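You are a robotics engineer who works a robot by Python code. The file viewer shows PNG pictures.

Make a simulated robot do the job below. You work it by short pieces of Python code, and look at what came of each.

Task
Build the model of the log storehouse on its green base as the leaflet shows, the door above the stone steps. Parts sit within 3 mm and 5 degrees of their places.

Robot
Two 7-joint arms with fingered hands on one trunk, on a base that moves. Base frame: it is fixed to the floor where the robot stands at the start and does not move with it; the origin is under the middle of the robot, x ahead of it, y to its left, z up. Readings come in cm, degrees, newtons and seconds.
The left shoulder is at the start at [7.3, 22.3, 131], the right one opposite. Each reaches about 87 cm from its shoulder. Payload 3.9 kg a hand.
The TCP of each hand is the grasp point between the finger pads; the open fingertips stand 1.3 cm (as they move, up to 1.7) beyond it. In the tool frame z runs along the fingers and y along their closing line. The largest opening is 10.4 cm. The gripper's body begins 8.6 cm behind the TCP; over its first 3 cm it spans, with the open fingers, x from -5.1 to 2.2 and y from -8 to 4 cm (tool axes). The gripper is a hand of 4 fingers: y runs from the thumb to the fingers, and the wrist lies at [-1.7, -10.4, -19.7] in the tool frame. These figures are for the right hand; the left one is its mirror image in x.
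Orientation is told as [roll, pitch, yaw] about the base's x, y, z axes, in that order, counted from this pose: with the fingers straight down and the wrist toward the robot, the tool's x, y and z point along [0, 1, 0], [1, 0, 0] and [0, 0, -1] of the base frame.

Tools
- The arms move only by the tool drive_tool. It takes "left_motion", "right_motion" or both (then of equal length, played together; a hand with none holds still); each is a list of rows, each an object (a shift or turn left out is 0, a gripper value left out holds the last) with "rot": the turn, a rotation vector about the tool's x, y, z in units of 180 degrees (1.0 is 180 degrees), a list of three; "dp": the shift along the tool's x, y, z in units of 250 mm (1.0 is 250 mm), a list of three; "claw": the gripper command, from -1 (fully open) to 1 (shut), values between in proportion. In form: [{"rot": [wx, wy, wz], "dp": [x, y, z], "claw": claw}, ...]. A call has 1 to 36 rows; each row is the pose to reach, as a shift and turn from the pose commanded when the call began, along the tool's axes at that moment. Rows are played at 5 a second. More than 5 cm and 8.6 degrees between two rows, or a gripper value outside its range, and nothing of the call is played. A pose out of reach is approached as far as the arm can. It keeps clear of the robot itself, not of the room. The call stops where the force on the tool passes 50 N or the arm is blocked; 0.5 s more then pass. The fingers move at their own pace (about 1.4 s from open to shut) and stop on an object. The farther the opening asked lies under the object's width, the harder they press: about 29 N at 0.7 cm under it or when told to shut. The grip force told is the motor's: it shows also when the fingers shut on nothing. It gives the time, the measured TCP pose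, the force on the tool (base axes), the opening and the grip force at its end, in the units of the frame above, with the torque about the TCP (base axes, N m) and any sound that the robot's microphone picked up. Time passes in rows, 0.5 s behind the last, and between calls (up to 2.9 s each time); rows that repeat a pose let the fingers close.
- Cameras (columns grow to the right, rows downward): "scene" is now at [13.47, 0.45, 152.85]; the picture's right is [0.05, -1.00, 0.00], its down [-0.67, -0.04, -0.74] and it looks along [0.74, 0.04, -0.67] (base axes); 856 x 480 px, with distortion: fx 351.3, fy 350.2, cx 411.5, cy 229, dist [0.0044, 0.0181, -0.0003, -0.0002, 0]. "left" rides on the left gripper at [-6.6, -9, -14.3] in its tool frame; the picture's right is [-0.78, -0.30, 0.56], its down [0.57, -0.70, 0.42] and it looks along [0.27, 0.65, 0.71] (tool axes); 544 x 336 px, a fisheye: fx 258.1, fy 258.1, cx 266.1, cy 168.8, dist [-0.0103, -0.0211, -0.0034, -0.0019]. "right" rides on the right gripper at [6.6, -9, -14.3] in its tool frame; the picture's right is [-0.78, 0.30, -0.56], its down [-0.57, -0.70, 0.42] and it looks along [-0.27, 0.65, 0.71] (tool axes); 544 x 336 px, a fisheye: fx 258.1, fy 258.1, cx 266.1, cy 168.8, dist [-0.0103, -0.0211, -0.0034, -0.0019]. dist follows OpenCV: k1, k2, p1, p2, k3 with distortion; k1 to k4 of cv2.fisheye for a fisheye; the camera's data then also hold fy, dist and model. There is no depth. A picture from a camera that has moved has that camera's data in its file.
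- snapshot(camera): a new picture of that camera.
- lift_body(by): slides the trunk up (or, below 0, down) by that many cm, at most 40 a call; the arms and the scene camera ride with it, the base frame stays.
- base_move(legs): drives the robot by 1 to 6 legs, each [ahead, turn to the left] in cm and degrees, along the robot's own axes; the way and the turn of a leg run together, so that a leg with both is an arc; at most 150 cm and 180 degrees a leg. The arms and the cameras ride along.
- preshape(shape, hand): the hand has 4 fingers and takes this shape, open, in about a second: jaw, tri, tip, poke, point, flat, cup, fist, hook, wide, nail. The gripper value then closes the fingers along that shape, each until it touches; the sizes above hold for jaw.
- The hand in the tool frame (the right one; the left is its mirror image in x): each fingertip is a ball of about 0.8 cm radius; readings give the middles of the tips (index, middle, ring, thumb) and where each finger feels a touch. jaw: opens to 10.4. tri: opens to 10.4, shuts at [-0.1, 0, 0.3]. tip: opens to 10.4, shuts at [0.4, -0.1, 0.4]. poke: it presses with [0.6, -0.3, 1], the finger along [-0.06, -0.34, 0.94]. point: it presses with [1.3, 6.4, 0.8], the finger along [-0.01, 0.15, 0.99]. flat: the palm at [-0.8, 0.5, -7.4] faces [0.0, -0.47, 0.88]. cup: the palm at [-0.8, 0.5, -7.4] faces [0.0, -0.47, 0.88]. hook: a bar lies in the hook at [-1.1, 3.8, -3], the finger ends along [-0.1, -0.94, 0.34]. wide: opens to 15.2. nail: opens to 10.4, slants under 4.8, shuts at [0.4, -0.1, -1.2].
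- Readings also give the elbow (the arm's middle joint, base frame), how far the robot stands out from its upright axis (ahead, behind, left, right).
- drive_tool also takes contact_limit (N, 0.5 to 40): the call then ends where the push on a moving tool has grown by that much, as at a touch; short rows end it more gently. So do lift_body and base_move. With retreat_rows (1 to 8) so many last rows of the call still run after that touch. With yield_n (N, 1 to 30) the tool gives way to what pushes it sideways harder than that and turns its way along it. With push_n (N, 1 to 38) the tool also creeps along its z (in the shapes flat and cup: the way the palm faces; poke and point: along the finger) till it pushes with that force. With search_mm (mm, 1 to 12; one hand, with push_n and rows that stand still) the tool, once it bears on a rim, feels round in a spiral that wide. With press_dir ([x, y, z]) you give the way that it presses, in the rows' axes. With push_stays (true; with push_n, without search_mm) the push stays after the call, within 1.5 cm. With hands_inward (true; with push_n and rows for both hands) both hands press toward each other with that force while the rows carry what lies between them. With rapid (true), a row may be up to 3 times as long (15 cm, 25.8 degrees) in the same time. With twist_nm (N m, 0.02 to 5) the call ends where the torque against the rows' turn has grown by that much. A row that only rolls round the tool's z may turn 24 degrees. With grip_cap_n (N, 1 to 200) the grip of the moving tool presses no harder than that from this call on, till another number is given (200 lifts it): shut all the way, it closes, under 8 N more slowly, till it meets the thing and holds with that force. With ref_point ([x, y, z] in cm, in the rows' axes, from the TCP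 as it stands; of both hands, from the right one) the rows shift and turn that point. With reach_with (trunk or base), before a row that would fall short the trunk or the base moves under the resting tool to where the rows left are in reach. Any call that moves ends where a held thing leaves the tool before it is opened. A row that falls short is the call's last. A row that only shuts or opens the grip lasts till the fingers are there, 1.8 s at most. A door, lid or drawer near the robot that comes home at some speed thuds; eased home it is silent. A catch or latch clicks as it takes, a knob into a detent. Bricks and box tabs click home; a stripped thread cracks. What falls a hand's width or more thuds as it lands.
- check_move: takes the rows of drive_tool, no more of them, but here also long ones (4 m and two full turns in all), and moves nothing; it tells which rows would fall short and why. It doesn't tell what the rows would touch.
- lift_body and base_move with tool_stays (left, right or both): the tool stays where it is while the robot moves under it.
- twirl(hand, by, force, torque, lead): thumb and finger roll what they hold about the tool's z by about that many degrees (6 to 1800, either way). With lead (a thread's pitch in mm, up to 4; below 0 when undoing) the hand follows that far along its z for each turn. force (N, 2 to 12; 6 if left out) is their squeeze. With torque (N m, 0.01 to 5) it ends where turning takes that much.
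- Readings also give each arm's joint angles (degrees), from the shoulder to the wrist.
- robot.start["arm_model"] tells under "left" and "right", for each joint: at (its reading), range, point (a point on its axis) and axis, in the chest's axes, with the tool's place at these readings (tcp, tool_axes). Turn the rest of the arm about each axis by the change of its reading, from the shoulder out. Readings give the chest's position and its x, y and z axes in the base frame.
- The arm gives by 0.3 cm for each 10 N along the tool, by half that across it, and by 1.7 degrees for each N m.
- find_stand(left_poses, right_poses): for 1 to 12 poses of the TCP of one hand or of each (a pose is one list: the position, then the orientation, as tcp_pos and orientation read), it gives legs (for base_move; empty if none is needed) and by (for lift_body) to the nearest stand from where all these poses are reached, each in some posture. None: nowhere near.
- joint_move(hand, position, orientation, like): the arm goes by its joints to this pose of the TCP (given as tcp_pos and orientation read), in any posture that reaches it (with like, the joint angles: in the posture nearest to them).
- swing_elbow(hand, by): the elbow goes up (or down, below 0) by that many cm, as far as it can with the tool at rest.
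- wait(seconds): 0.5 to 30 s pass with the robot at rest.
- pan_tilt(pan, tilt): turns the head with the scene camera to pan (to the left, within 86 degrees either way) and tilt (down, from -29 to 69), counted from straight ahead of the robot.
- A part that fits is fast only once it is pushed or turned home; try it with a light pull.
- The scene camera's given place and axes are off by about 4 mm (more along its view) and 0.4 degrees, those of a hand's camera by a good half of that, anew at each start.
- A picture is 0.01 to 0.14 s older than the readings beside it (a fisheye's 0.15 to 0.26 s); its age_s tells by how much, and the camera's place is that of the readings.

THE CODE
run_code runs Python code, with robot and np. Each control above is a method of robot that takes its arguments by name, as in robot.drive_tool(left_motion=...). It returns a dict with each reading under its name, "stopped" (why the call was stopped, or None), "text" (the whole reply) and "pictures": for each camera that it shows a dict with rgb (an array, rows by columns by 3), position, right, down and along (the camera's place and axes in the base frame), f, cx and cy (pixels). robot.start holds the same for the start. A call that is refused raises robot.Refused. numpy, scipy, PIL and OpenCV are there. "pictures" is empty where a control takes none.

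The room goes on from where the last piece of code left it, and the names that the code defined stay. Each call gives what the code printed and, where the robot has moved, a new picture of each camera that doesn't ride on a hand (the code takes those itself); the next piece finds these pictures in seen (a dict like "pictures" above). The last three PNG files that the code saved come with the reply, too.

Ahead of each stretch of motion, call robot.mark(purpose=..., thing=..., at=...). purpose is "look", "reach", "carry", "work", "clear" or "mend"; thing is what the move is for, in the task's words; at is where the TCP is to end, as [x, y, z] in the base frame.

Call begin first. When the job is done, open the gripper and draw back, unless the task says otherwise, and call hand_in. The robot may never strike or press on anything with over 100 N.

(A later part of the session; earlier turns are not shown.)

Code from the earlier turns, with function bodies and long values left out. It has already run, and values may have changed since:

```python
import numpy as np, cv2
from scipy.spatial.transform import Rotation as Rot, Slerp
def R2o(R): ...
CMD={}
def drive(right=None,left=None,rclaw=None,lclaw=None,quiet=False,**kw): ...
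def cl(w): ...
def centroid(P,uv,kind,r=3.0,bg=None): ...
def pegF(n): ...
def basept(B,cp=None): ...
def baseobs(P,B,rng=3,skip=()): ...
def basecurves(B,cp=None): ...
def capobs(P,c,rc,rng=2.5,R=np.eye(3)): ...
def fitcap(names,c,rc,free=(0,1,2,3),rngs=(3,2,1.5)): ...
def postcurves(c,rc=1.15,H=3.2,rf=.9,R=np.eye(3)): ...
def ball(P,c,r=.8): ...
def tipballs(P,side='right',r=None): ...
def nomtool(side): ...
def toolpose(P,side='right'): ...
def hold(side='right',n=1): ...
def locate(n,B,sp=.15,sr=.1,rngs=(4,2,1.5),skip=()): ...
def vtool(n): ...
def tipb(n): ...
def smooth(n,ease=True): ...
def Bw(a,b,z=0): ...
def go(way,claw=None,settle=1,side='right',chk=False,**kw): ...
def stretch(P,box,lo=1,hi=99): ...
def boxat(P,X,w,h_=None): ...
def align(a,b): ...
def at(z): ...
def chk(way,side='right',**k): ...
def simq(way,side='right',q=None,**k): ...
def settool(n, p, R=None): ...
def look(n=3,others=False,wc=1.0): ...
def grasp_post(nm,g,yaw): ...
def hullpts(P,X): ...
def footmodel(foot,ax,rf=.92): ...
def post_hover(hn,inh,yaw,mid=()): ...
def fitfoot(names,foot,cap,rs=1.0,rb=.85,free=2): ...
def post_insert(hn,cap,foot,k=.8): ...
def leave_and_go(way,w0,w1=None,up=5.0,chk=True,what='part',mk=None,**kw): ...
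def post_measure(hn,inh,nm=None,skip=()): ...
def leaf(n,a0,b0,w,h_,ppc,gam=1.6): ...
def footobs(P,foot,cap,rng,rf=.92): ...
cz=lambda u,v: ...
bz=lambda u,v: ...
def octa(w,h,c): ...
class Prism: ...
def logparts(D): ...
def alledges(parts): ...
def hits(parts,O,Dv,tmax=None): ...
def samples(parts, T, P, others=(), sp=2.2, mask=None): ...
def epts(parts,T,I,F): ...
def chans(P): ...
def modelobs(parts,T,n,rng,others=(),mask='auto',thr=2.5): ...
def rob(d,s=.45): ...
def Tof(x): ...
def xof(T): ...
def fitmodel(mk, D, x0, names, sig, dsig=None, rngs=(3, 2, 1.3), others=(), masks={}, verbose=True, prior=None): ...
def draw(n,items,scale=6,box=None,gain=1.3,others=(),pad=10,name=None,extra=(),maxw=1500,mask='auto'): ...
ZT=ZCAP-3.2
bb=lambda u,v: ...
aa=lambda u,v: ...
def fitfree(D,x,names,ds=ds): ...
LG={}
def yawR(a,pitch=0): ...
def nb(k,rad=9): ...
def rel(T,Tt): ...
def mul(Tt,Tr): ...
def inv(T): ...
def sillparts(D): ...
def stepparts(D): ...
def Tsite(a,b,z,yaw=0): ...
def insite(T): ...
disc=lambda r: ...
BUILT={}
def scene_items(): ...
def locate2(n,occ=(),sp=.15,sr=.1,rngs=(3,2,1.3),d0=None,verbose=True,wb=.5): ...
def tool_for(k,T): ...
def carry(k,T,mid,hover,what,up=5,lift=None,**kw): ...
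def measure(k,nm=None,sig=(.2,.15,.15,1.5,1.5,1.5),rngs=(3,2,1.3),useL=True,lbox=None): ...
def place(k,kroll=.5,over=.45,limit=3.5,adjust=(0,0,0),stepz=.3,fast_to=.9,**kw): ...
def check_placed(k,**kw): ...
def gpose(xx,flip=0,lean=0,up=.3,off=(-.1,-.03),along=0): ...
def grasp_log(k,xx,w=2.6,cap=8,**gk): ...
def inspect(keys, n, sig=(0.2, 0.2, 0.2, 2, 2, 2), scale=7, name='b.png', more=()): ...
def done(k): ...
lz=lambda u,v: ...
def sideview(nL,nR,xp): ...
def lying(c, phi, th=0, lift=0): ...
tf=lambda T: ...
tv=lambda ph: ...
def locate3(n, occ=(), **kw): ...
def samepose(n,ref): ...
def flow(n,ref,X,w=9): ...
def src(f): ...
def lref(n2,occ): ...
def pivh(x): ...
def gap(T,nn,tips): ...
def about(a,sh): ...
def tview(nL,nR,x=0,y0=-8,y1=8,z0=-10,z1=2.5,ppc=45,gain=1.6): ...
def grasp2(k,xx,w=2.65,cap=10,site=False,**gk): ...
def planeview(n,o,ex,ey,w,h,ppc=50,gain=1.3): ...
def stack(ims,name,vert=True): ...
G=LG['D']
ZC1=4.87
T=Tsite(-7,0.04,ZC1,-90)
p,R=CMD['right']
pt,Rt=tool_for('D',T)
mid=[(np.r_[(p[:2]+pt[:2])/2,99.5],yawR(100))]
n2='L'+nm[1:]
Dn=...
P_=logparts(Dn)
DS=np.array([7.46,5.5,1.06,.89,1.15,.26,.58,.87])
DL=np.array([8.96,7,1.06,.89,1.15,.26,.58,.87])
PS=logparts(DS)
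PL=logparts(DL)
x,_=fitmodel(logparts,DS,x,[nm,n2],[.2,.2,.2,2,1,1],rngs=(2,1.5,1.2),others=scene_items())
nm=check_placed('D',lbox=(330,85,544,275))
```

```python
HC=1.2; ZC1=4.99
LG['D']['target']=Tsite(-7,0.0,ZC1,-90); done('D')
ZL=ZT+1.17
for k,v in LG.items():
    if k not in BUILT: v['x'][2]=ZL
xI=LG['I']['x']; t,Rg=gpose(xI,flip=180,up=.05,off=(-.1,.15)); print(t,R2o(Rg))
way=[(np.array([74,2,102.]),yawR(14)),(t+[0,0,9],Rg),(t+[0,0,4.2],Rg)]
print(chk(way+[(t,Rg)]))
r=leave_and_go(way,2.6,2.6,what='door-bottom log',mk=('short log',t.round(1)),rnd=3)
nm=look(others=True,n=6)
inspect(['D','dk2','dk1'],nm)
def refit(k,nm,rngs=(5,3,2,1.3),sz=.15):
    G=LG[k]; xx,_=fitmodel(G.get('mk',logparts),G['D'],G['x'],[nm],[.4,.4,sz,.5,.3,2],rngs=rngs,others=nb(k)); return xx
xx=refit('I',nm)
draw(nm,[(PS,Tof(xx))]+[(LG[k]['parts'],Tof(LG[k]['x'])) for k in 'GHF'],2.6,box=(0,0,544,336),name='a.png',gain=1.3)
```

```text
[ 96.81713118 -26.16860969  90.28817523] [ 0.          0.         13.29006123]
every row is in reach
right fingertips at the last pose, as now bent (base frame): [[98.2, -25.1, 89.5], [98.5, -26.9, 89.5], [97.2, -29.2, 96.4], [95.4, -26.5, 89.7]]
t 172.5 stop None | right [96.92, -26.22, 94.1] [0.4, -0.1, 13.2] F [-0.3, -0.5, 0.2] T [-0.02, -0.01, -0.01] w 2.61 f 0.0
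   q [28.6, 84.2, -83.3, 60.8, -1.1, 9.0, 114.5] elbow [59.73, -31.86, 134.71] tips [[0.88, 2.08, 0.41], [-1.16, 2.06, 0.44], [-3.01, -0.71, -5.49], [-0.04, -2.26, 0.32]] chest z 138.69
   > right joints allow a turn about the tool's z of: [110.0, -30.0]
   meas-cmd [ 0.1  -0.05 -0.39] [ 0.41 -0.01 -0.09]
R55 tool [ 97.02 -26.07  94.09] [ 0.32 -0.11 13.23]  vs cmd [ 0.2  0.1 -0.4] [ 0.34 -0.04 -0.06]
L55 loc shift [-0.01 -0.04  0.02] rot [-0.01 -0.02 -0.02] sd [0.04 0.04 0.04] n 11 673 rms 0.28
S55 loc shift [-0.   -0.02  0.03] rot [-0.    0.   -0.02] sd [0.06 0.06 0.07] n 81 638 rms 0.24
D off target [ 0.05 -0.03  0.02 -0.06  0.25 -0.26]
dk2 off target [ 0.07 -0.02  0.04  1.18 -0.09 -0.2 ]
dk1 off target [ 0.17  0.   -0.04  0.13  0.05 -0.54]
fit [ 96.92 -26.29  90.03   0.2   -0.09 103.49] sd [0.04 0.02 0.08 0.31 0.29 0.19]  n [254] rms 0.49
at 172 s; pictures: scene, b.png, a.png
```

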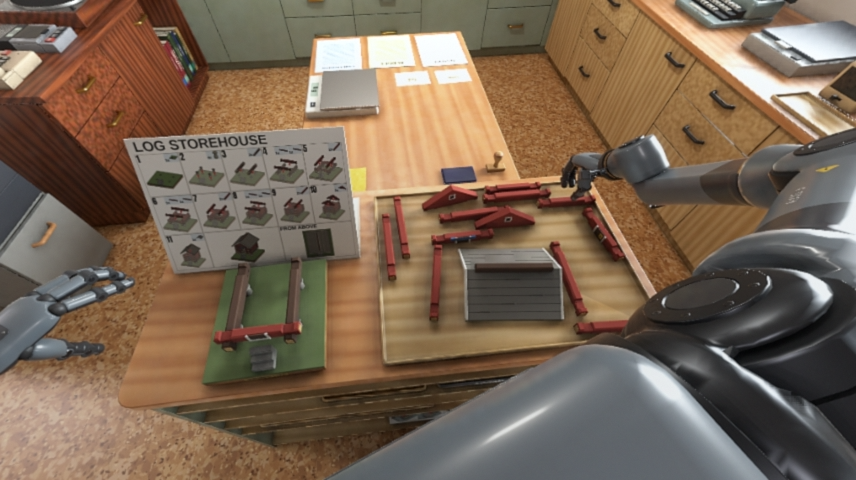

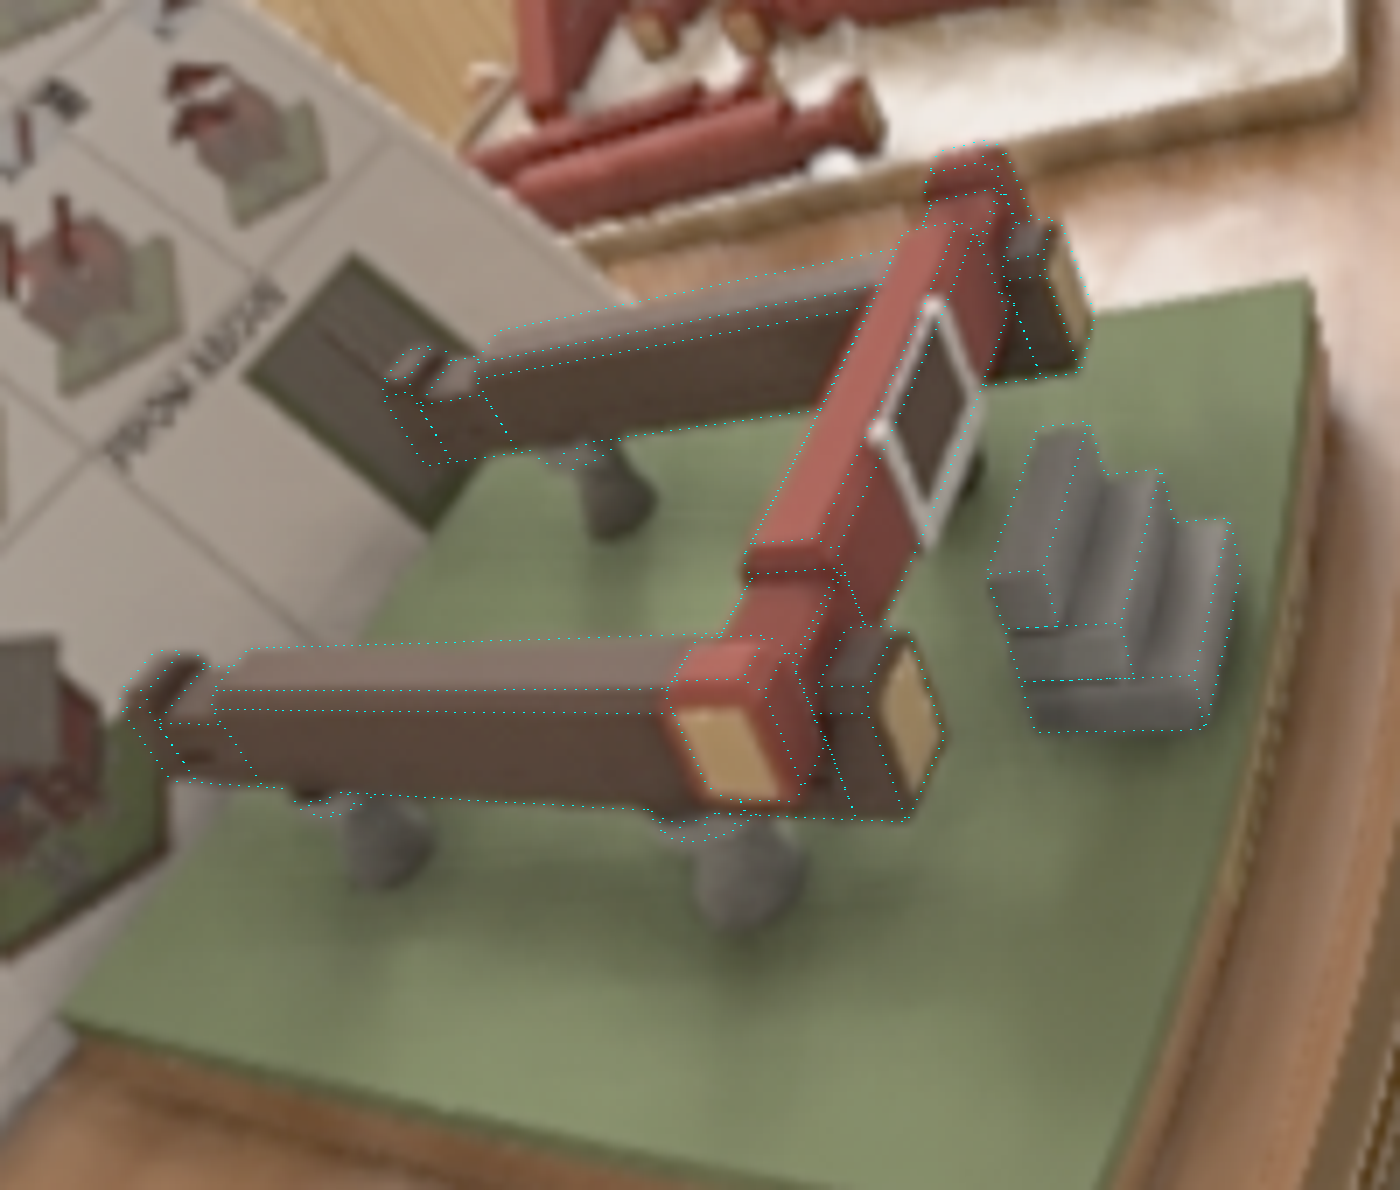

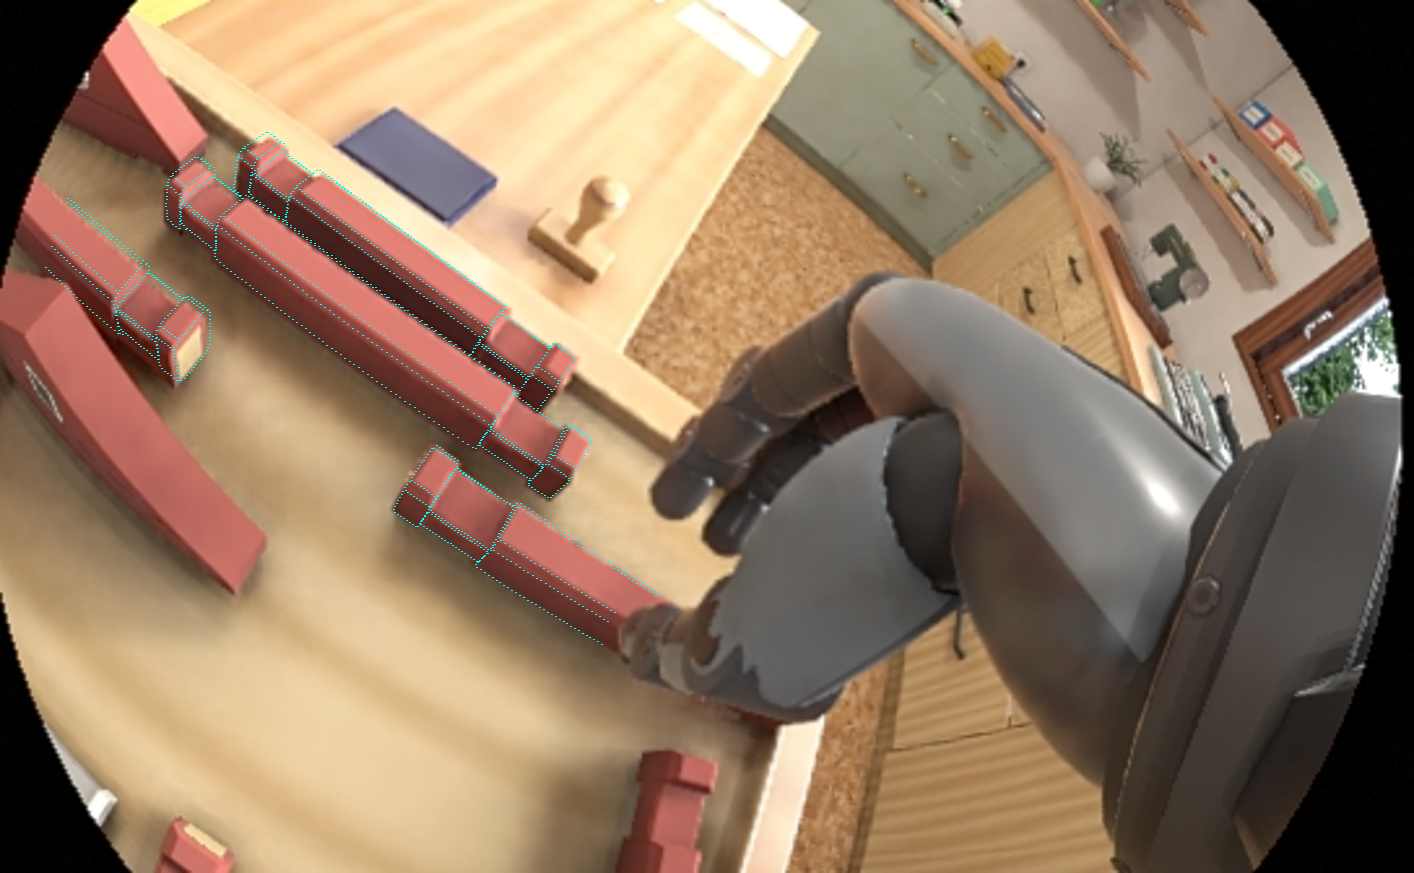

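```python
xx[3:5]=0; LG['I']['x']=xx.copy()
def infit(k,nm,x0,site=False):
    G=LG[k]; oth=scene_items() if site else nb(k); best=None
    for dy in (0,-2,2):
        x=x0.copy(); x[5]+=dy
        x,_=fitmodel(G.get('mk',logparts),G['D'],x,[nm],[.3,.3,.25,2,.5,4],rngs=(4,3,2,1.3),others=oth,verbose=False)
        if best is None: best=[x]
        else: best.append(x)
    best=np.array(best); print('spread',np.ptp(best,axis=0).round(2)); x=np.median(best,axis=0)
    x,_=fitmodel(G.get('mk',logparts),G['D'],x,[nm],[.3,.3,.25,2,.5,4],rngs=(2,1.3),others=oth)
    G['inh']=rel(Tof(x),vtool(nm)); print('in hand',G['inh'][0].round(2),Rot.from_matrix(G['inh'][1]).as_euler('xyz',degrees=True).round(1))
    draw(nm,[(G['parts'],Tof(x))],4.0,box=(100,70,420,336),name='a.png',gain=1.4)
def grasp2(k,xx,w=2.6,cap=10,**gk):
    gk.setdefault('off',(-.1,.15)); gk.setdefault('up',.05)
    t,Ry=gpose(xx,**gk); p,R=CMD['right']; h=(p-t)[2]
    zs=[z for z in (3.6,2.3,1.1,.35,0) if z<h-.5]
    ps=[(t+[0,0,z],Ry) for z in zs]
    if np.linalg.norm((p-t)[:2])>.5 and zs[0]<3: ps=[(t+[0,0,h-.3],Ry)]+ps
    r=drive(right=ps+[ps[-1]]*3,rclaw=[cl(w)]*len(ps)+[1,1,1],grip_cap_n=cap,contact_limit=8)
    n=look(others=False,n=5); infit(k,n,xx); return n
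nm=grasp2('I',xx,flip=180)
```

```text
t 176.1 stop None | right [96.69, -26.32, 90.31] [0.1, 0.0, 13.5] F [1.0, 1.0, 0.1] T [0.01, -0.02, 0.01] w 1.38 f 9.5
   q [24.4, 77.2, -78.6, 53.8, 0.8, 9.4, 109.0] elbow [59.62, -30.98, 131.08] tips [[0.85, 1.47, 0.38], [-1.09, 1.37, 0.36], [-3.07, -0.55, -6.19], [-0.04, -1.57, 0.31]] chest z 138.69
   > left_mean force: [-0.21, 0.03, 0.02]
   > right_mean force: [-0.07, -0.24, 0.0]
   > right_touch: [[0.76, 0.88, 0.43], [-1.07, 0.8, 0.48], -, [0.0, -1.01, 0.28]]
   > right joints allow a turn about the tool's z of: [100.0, -30.0]
   meas-cmd [-0.06 -0.09 -0.12] [0.1  0.02 0.01]
R56 tool [ 96.55 -26.42  90.32] [ 0.13  0.02 13.49]  vs cmd [-0.2  -0.19 -0.11] [ 0.12  0.05 -0.  ]
spread [0.32 0.02 0.45 6.2  0.83 0.59]
fit [ 96.72 -26.35  89.83   1.4   -0.92 102.56] sd [0.02 0.01 0.04 0.34 0.28 0.19]  n [250] rms 0.42
in hand [-0.05  0.04  0.52] [-178.6    0.8    0.9]
at 176 s; pictures: scene, a.png
```

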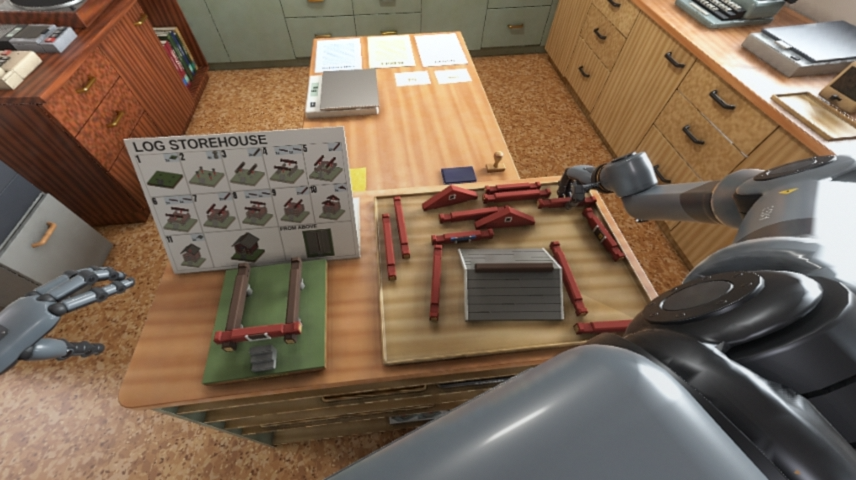

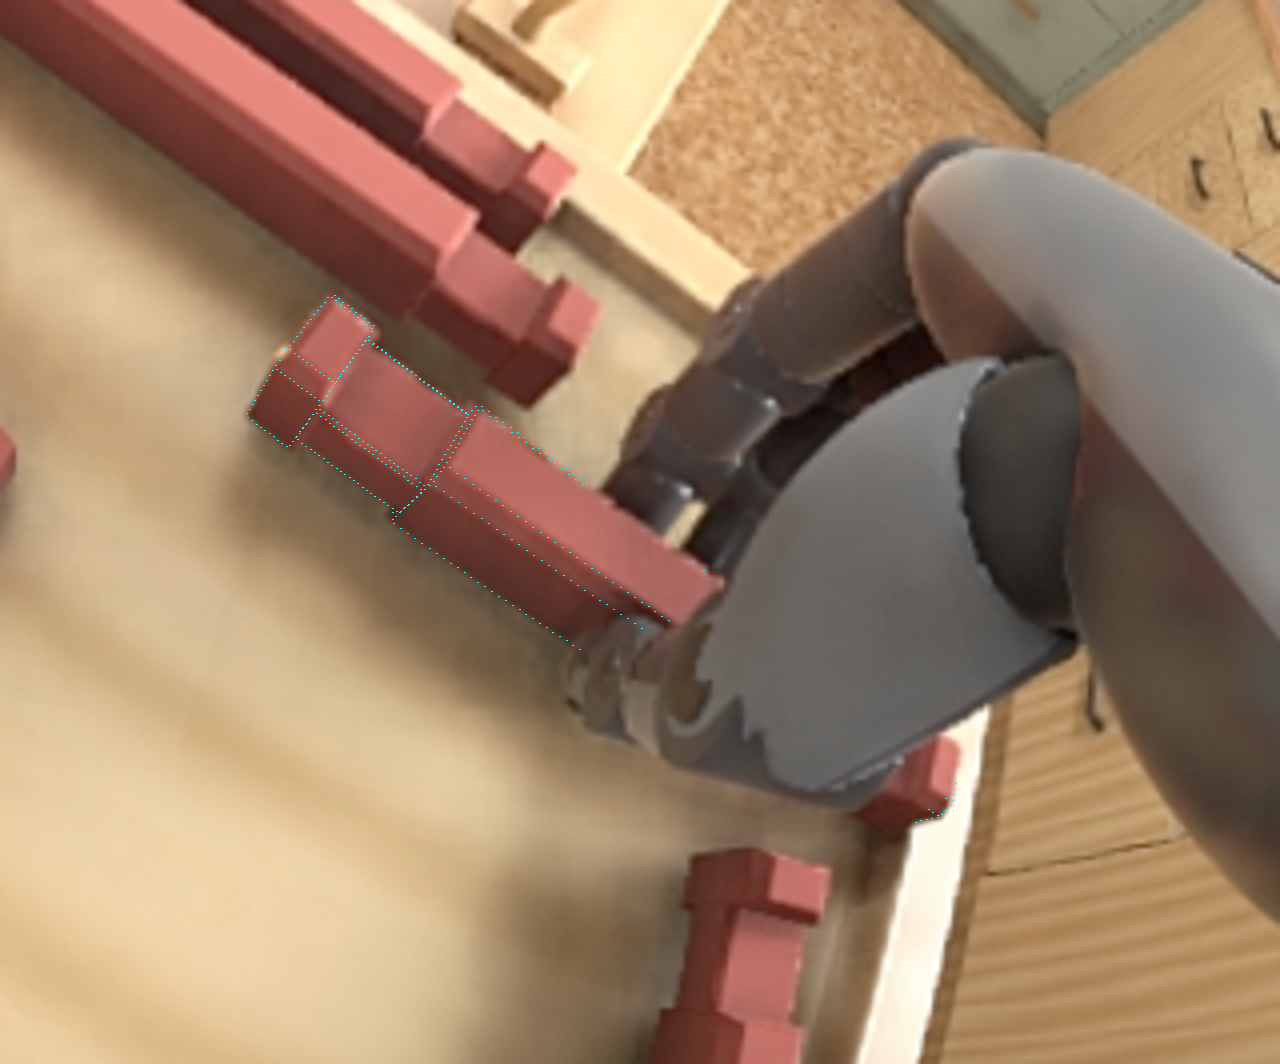

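```python
T=Tsite(7.03,0.0,ZC1,90)
p,R=CMD['right']; pt,Rt=tool_for('I',T); print(pt,R2o(Rt))
mid=[(np.array([86,-16,101.5]),R),(np.array([72,4,101.5]),Rt),(pt+[1,-5,5.5],Rt)]
r=carry('I',T,mid,1.9,'short log',up=6)
nm=measure('I',lbox=(310,75,524,265))
```

```text
[64.4854753  40.39195594 95.89247068] [-0.80877923 -1.36161393 16.41946281]
t 181.1 stop None | right [64.6, 40.45, 97.66] [-0.9, -1.3, 16.3] F [0.9, -0.5, 0.7] T [-0.01, 0.0, -0.01] w 1.35 f 9.8
   q [73.3, 15.3, -99.5, 79.6, 37.7, -74.4, 115.1] elbow [61.58, 4.13, 130.6] tips [[0.85, 1.47, 0.38], [-1.05, 1.22, 0.4], [-3.04, -0.45, -6.45], [-0.04, -1.57, 0.31]] chest z 138.69
   > right_touch: [[0.78, 0.94, 0.31], [-1.02, 0.86, 0.44], -, [-0.07, -0.9, 0.33]]
   > right joints allow a turn about the tool's z of: [50.0, -130.0]
   meas-cmd [ 0.11  0.06 -0.13] [-0.1   0.03 -0.12]
R57 tool [64.58 40.56 97.75] [-0.9  -1.21 16.46]  vs cmd [ 0.1   0.17 -0.04] [-0.13  0.13  0.04]
R57 loc shift [ 0.02  0.05 -0.15] rot [-0.02  0.01 -0.03] sd [0.04 0.03 0.04] n 8 246 rms 0.41
L57 loc shift [-0.01  0.04 -0.02] rot [-0.    0.02  0.02] sd [0.03 0.03 0.03] n 15 677 rms 0.37
fit [ 64.58  40.44  97.11   0.61   0.91 105.65] sd [0.01 0.01 0.02 0.36 0.2  0.15]  n [241, 155] rms 0.49
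in hand [-0.05 -0.01  0.47] | off target [ 0.08 -0.06  1.74  0.61  0.91  0.16]
at 181 s; pictures: scene, a.png, b.png
```

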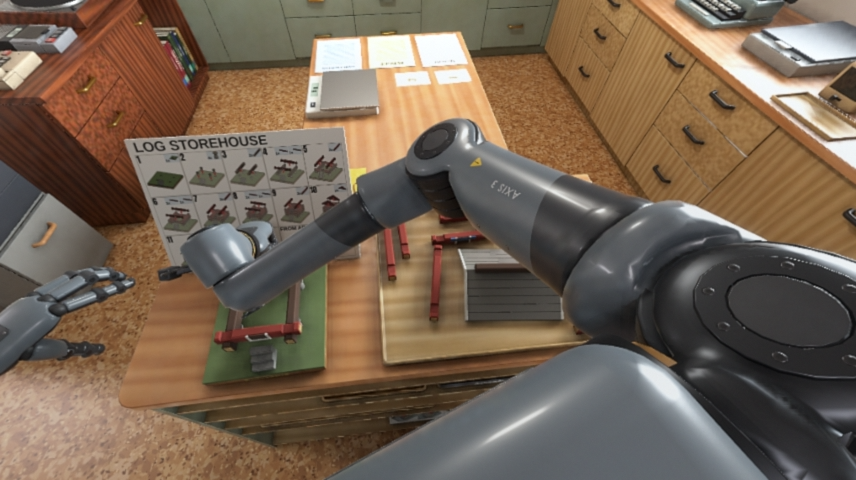

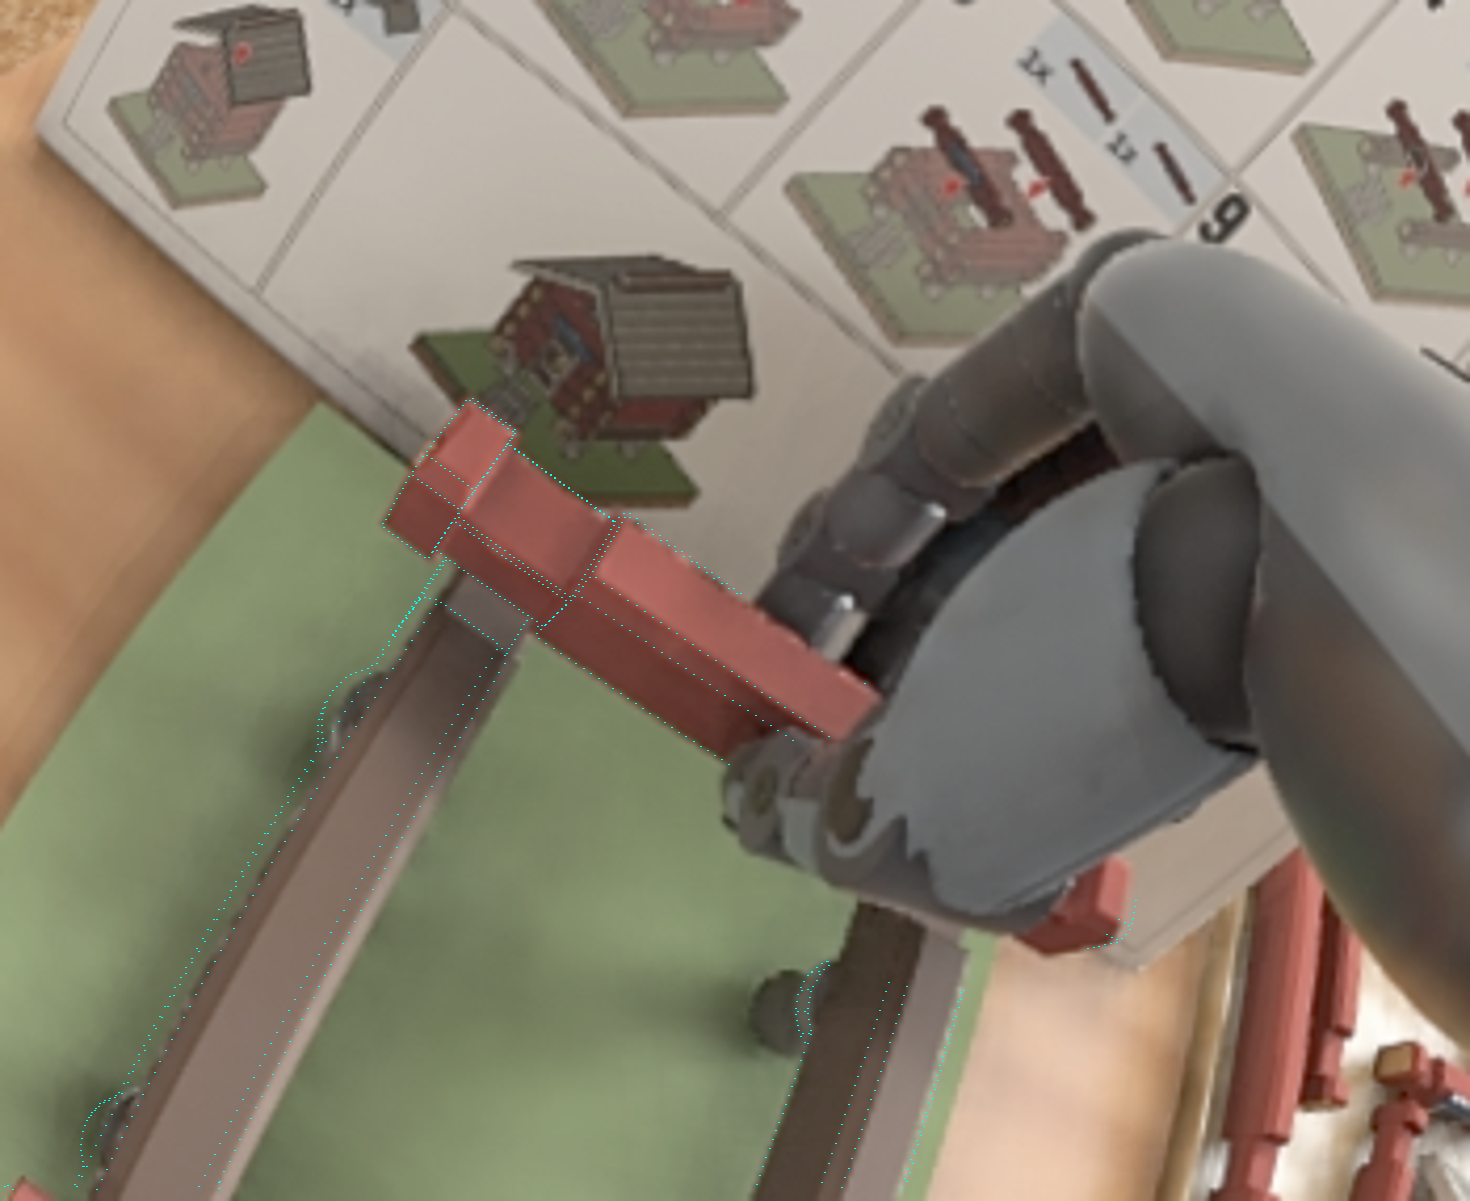

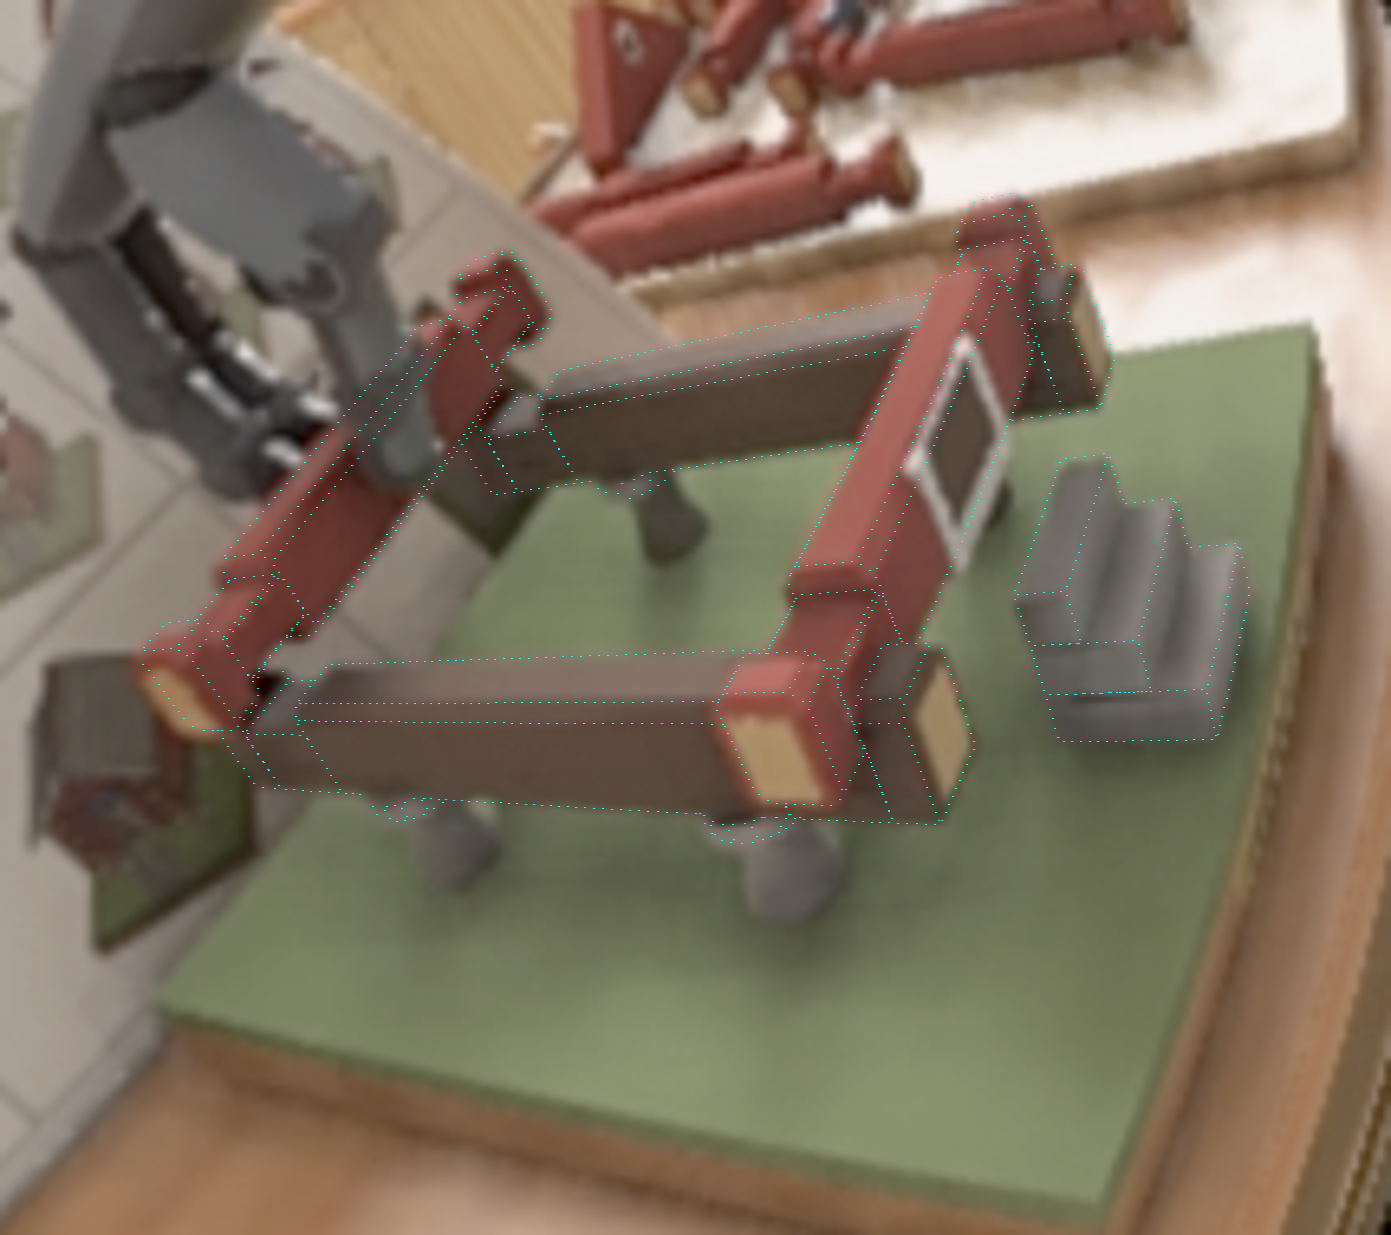

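```python
def measure(k,nm=None,sig=(.2,.15,.15,1.5,1.5,1.5),rngs=(3,2,1.3),useL=True,lbox=None,lscale=6,rbox=(40,40,430,336)):
    nm=nm or look(others=True,n=6); n2='L'+nm[1:]; G=LG[k]
    T0=mul(vtool(nm),G['inh']); locate3(nm,[(G['parts'],T0)]); CMD['right']=vtool(nm); T0=mul(vtool(nm),G['inh'])
    lref(n2,[(G['parts'],T0)])
    mk=G.get('mk',logparts)
    xr,_=fitmodel(mk,G['D'],xof(T0),[nm],sig,rngs=rngs,others=scene_items(),verbose=False)
    x,_=fitmodel(mk,G['D'],xr,[nm,n2] if useL else [nm],sig,rngs=rngs,others=scene_items(),verbose=True)
    T=Tof(x); G['inh']=rel(T,vtool(nm)); G['now']=T
    off=lambda T:np.r_[G['target'][1].T@(T[0]-G['target'][0]),Rot.from_matrix(G['target'][1].T@T[1]).as_euler('xyz',degrees=True)].round(2)
    print('in hand',G['inh'][0].round(2),'| off target',off(T),'| right cam only',off(Tof(xr)))
    its=[(G['parts'],T)]+scene_items()
    draw(nm,its,3.6,box=rbox,name='a.png',gain=1.5); draw(n2,its,lscale,box=lbox or (310,65,524,265),name='b.png',gain=1.6)
    return nm
nm=measure('I',nm)
```

```text
coarse [-0.3  0.2  0.4] R57 loc shift [-0.01  0.05 -0.07] rot [-0.19 -0.06 -0.04] sd [0.04 0.02 0.02] n 26 398 rms 0.4
L57 loc shift [-0.01  0.01  0.  ] rot [-0.01  0.    0.  ] sd [0.03 0.03 0.03] n 15 682 rms 0.36
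fit [ 64.41  40.69  97.2    1.18   1.45 105.07] sd [0.01 0.01 0.02 0.38 0.18 0.16]  n [253, 177] rms 0.49
in hand [-0.03  0.11  0.74] | off target [ 0.37  0.05  1.83  1.18  1.45 -0.43] | right cam only [0.34 0.11 1.94 0.88 0.4  0.24]
at 181 s; pictures: a.png, b.png
```

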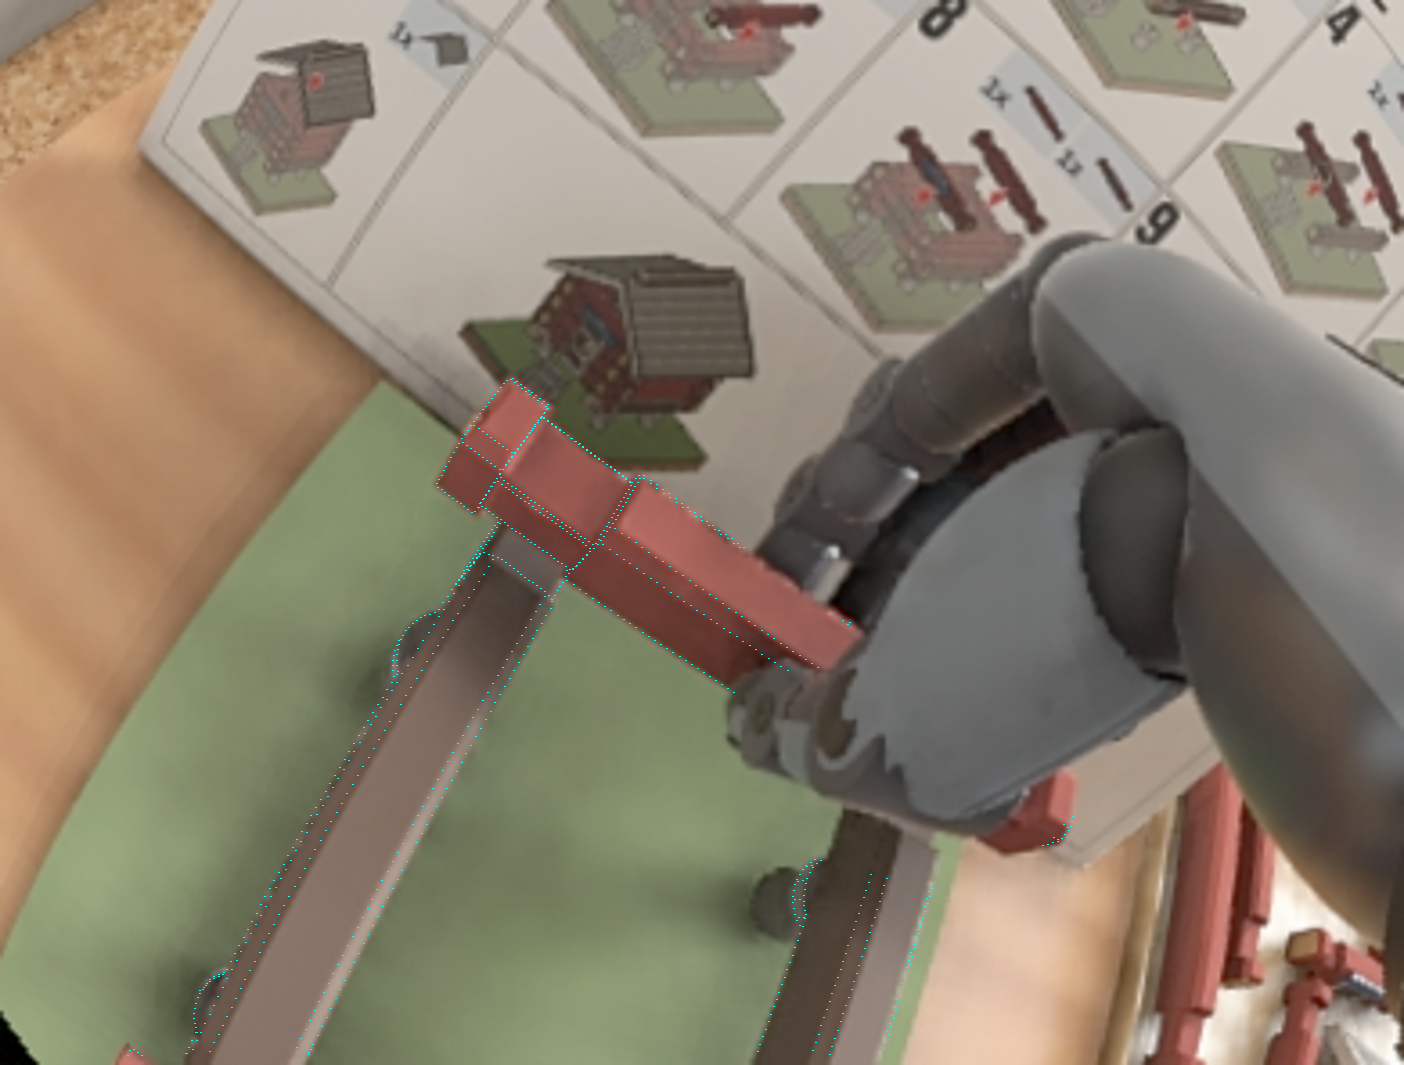

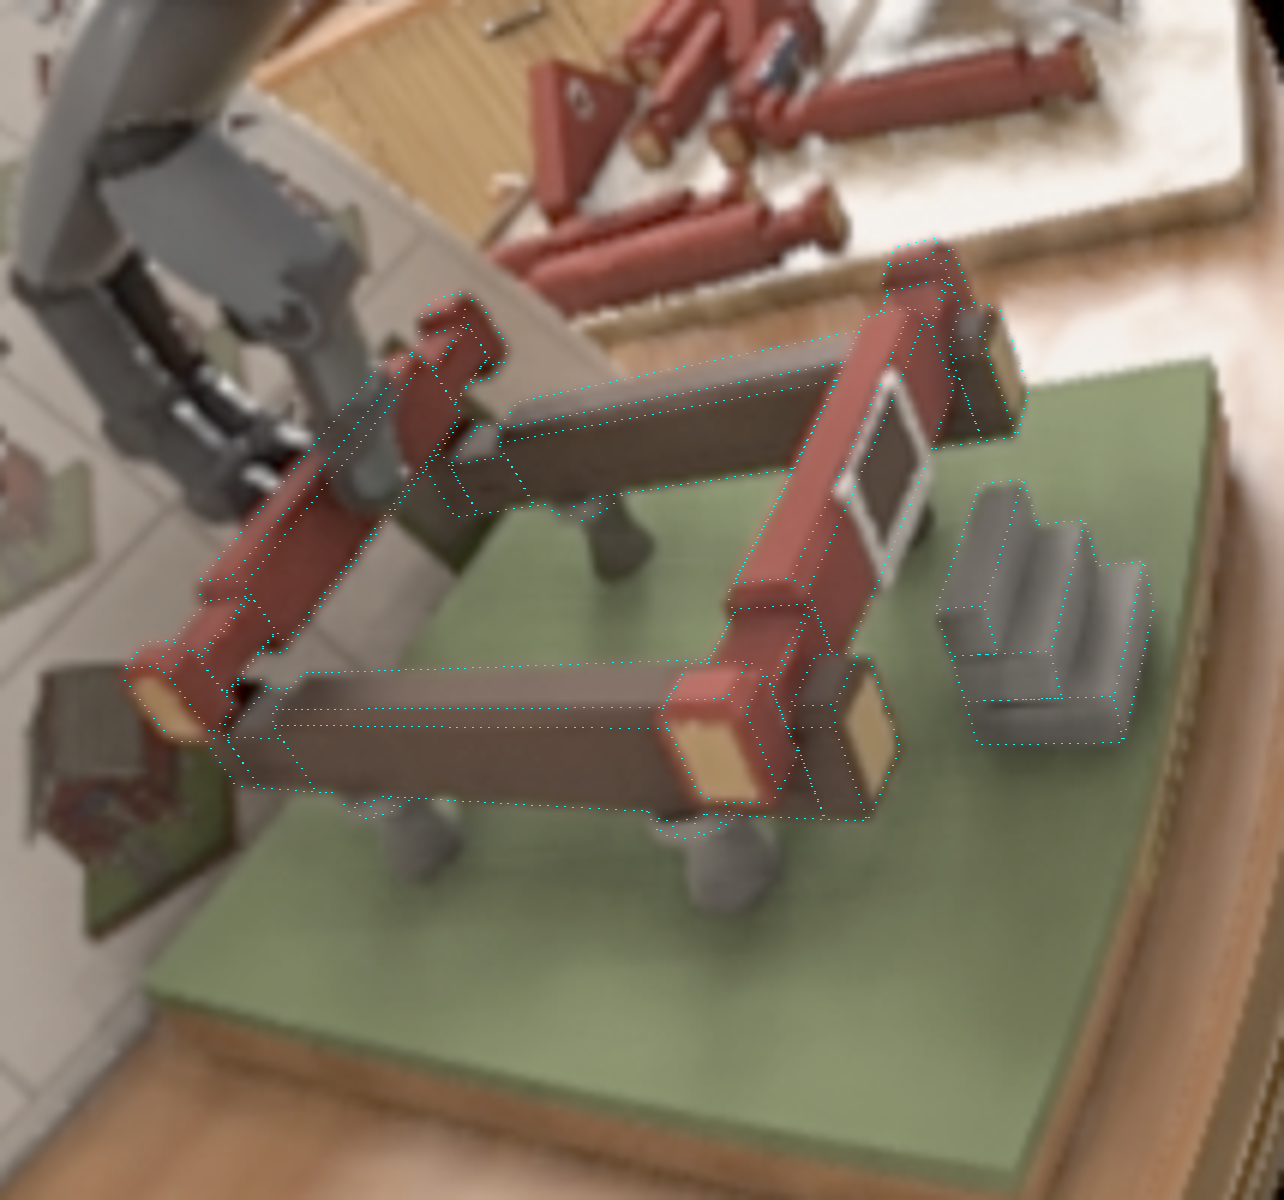

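```python
G=LG['I']; G['target']=Tsite(7.0,0.0,ZC1,90)
x=xof(G['now']); x[4]-=.5; x[5]+=.3; G['now']=Tof(x); G['inh']=rel(G['now'],vtool(nm))
r=place('I',over=.35,kroll=.6)
nm=check_placed('I')
```

```text
t 182.8 stop stopped in row 6 (right hand): the force on the tool changed by as much as was asked; the commanded pose now lies on the row's line, as far along as the tool got | right [64.66, 40.15, 96.12] [0.0, -2.0, 16.4] F [-0.2, 0.2, 0.7] T [0.03, -0.02, -0.01] w 1.35 f 9.6
   q [71.4, 15.1, -100.7, 78.8, 34.7, -73.2, 116.9] elbow [61.35, 4.33, 129.68] tips [[0.85, 1.47, 0.38], [-1.05, 1.22, 0.4], [-3.04, -0.45, -6.45], [-0.04, -1.57, 0.31]] chest z 138.68
   > right_touch: [[0.76, 0.93, 0.39], [-1.08, 0.82, 0.41], -, [0.0, -0.91, 0.29]]
   > right joints allow a turn about the tool's z of: [50.0, -130.0]
   > stopped in row 6 (right hand): the force on the tool changed by as much as was asked; the commanded pose now lies on the row's line, as far along as the tool got
   meas-cmd [ 0.28 -0.18  0.32] [ 0.19 -0.03 -0.1 ]
   (synced)
R58 tool [64.56 40.09 96.18] [-0.21 -2.14 16.38]  vs cmd [-0.1  -0.06  0.06] [-0.16 -0.2  -0.03]
coarse [-0.   0.1 -0.1] R58 loc shift [-0.    0.03 -0.04] rot [-0.09  0.    0.09] sd [0.03 0.02 0.02] n 23 317 rms 0.39
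L58 loc shift [ 0.   -0.06 -0.04] rot [-0.02  0.04  0.02] sd [0.03 0.03 0.03] n 12 660 rms 0.37
fit [ 64.75  40.24  95.3    0.26   0.36 104.91] sd [0.01 0.01 0.02 0.37 0.2  0.15]  n [232, 159] rms 0.49
in hand [-0.04  0.09  0.71] | off target [-0.16 -0.19 -0.07  0.26  0.36 -0.59] | right cam only [-0.15 -0.16 -0.01  0.16 -0.52  0.  ]
at 183 s; pictures: scene, a.png, b.png
```

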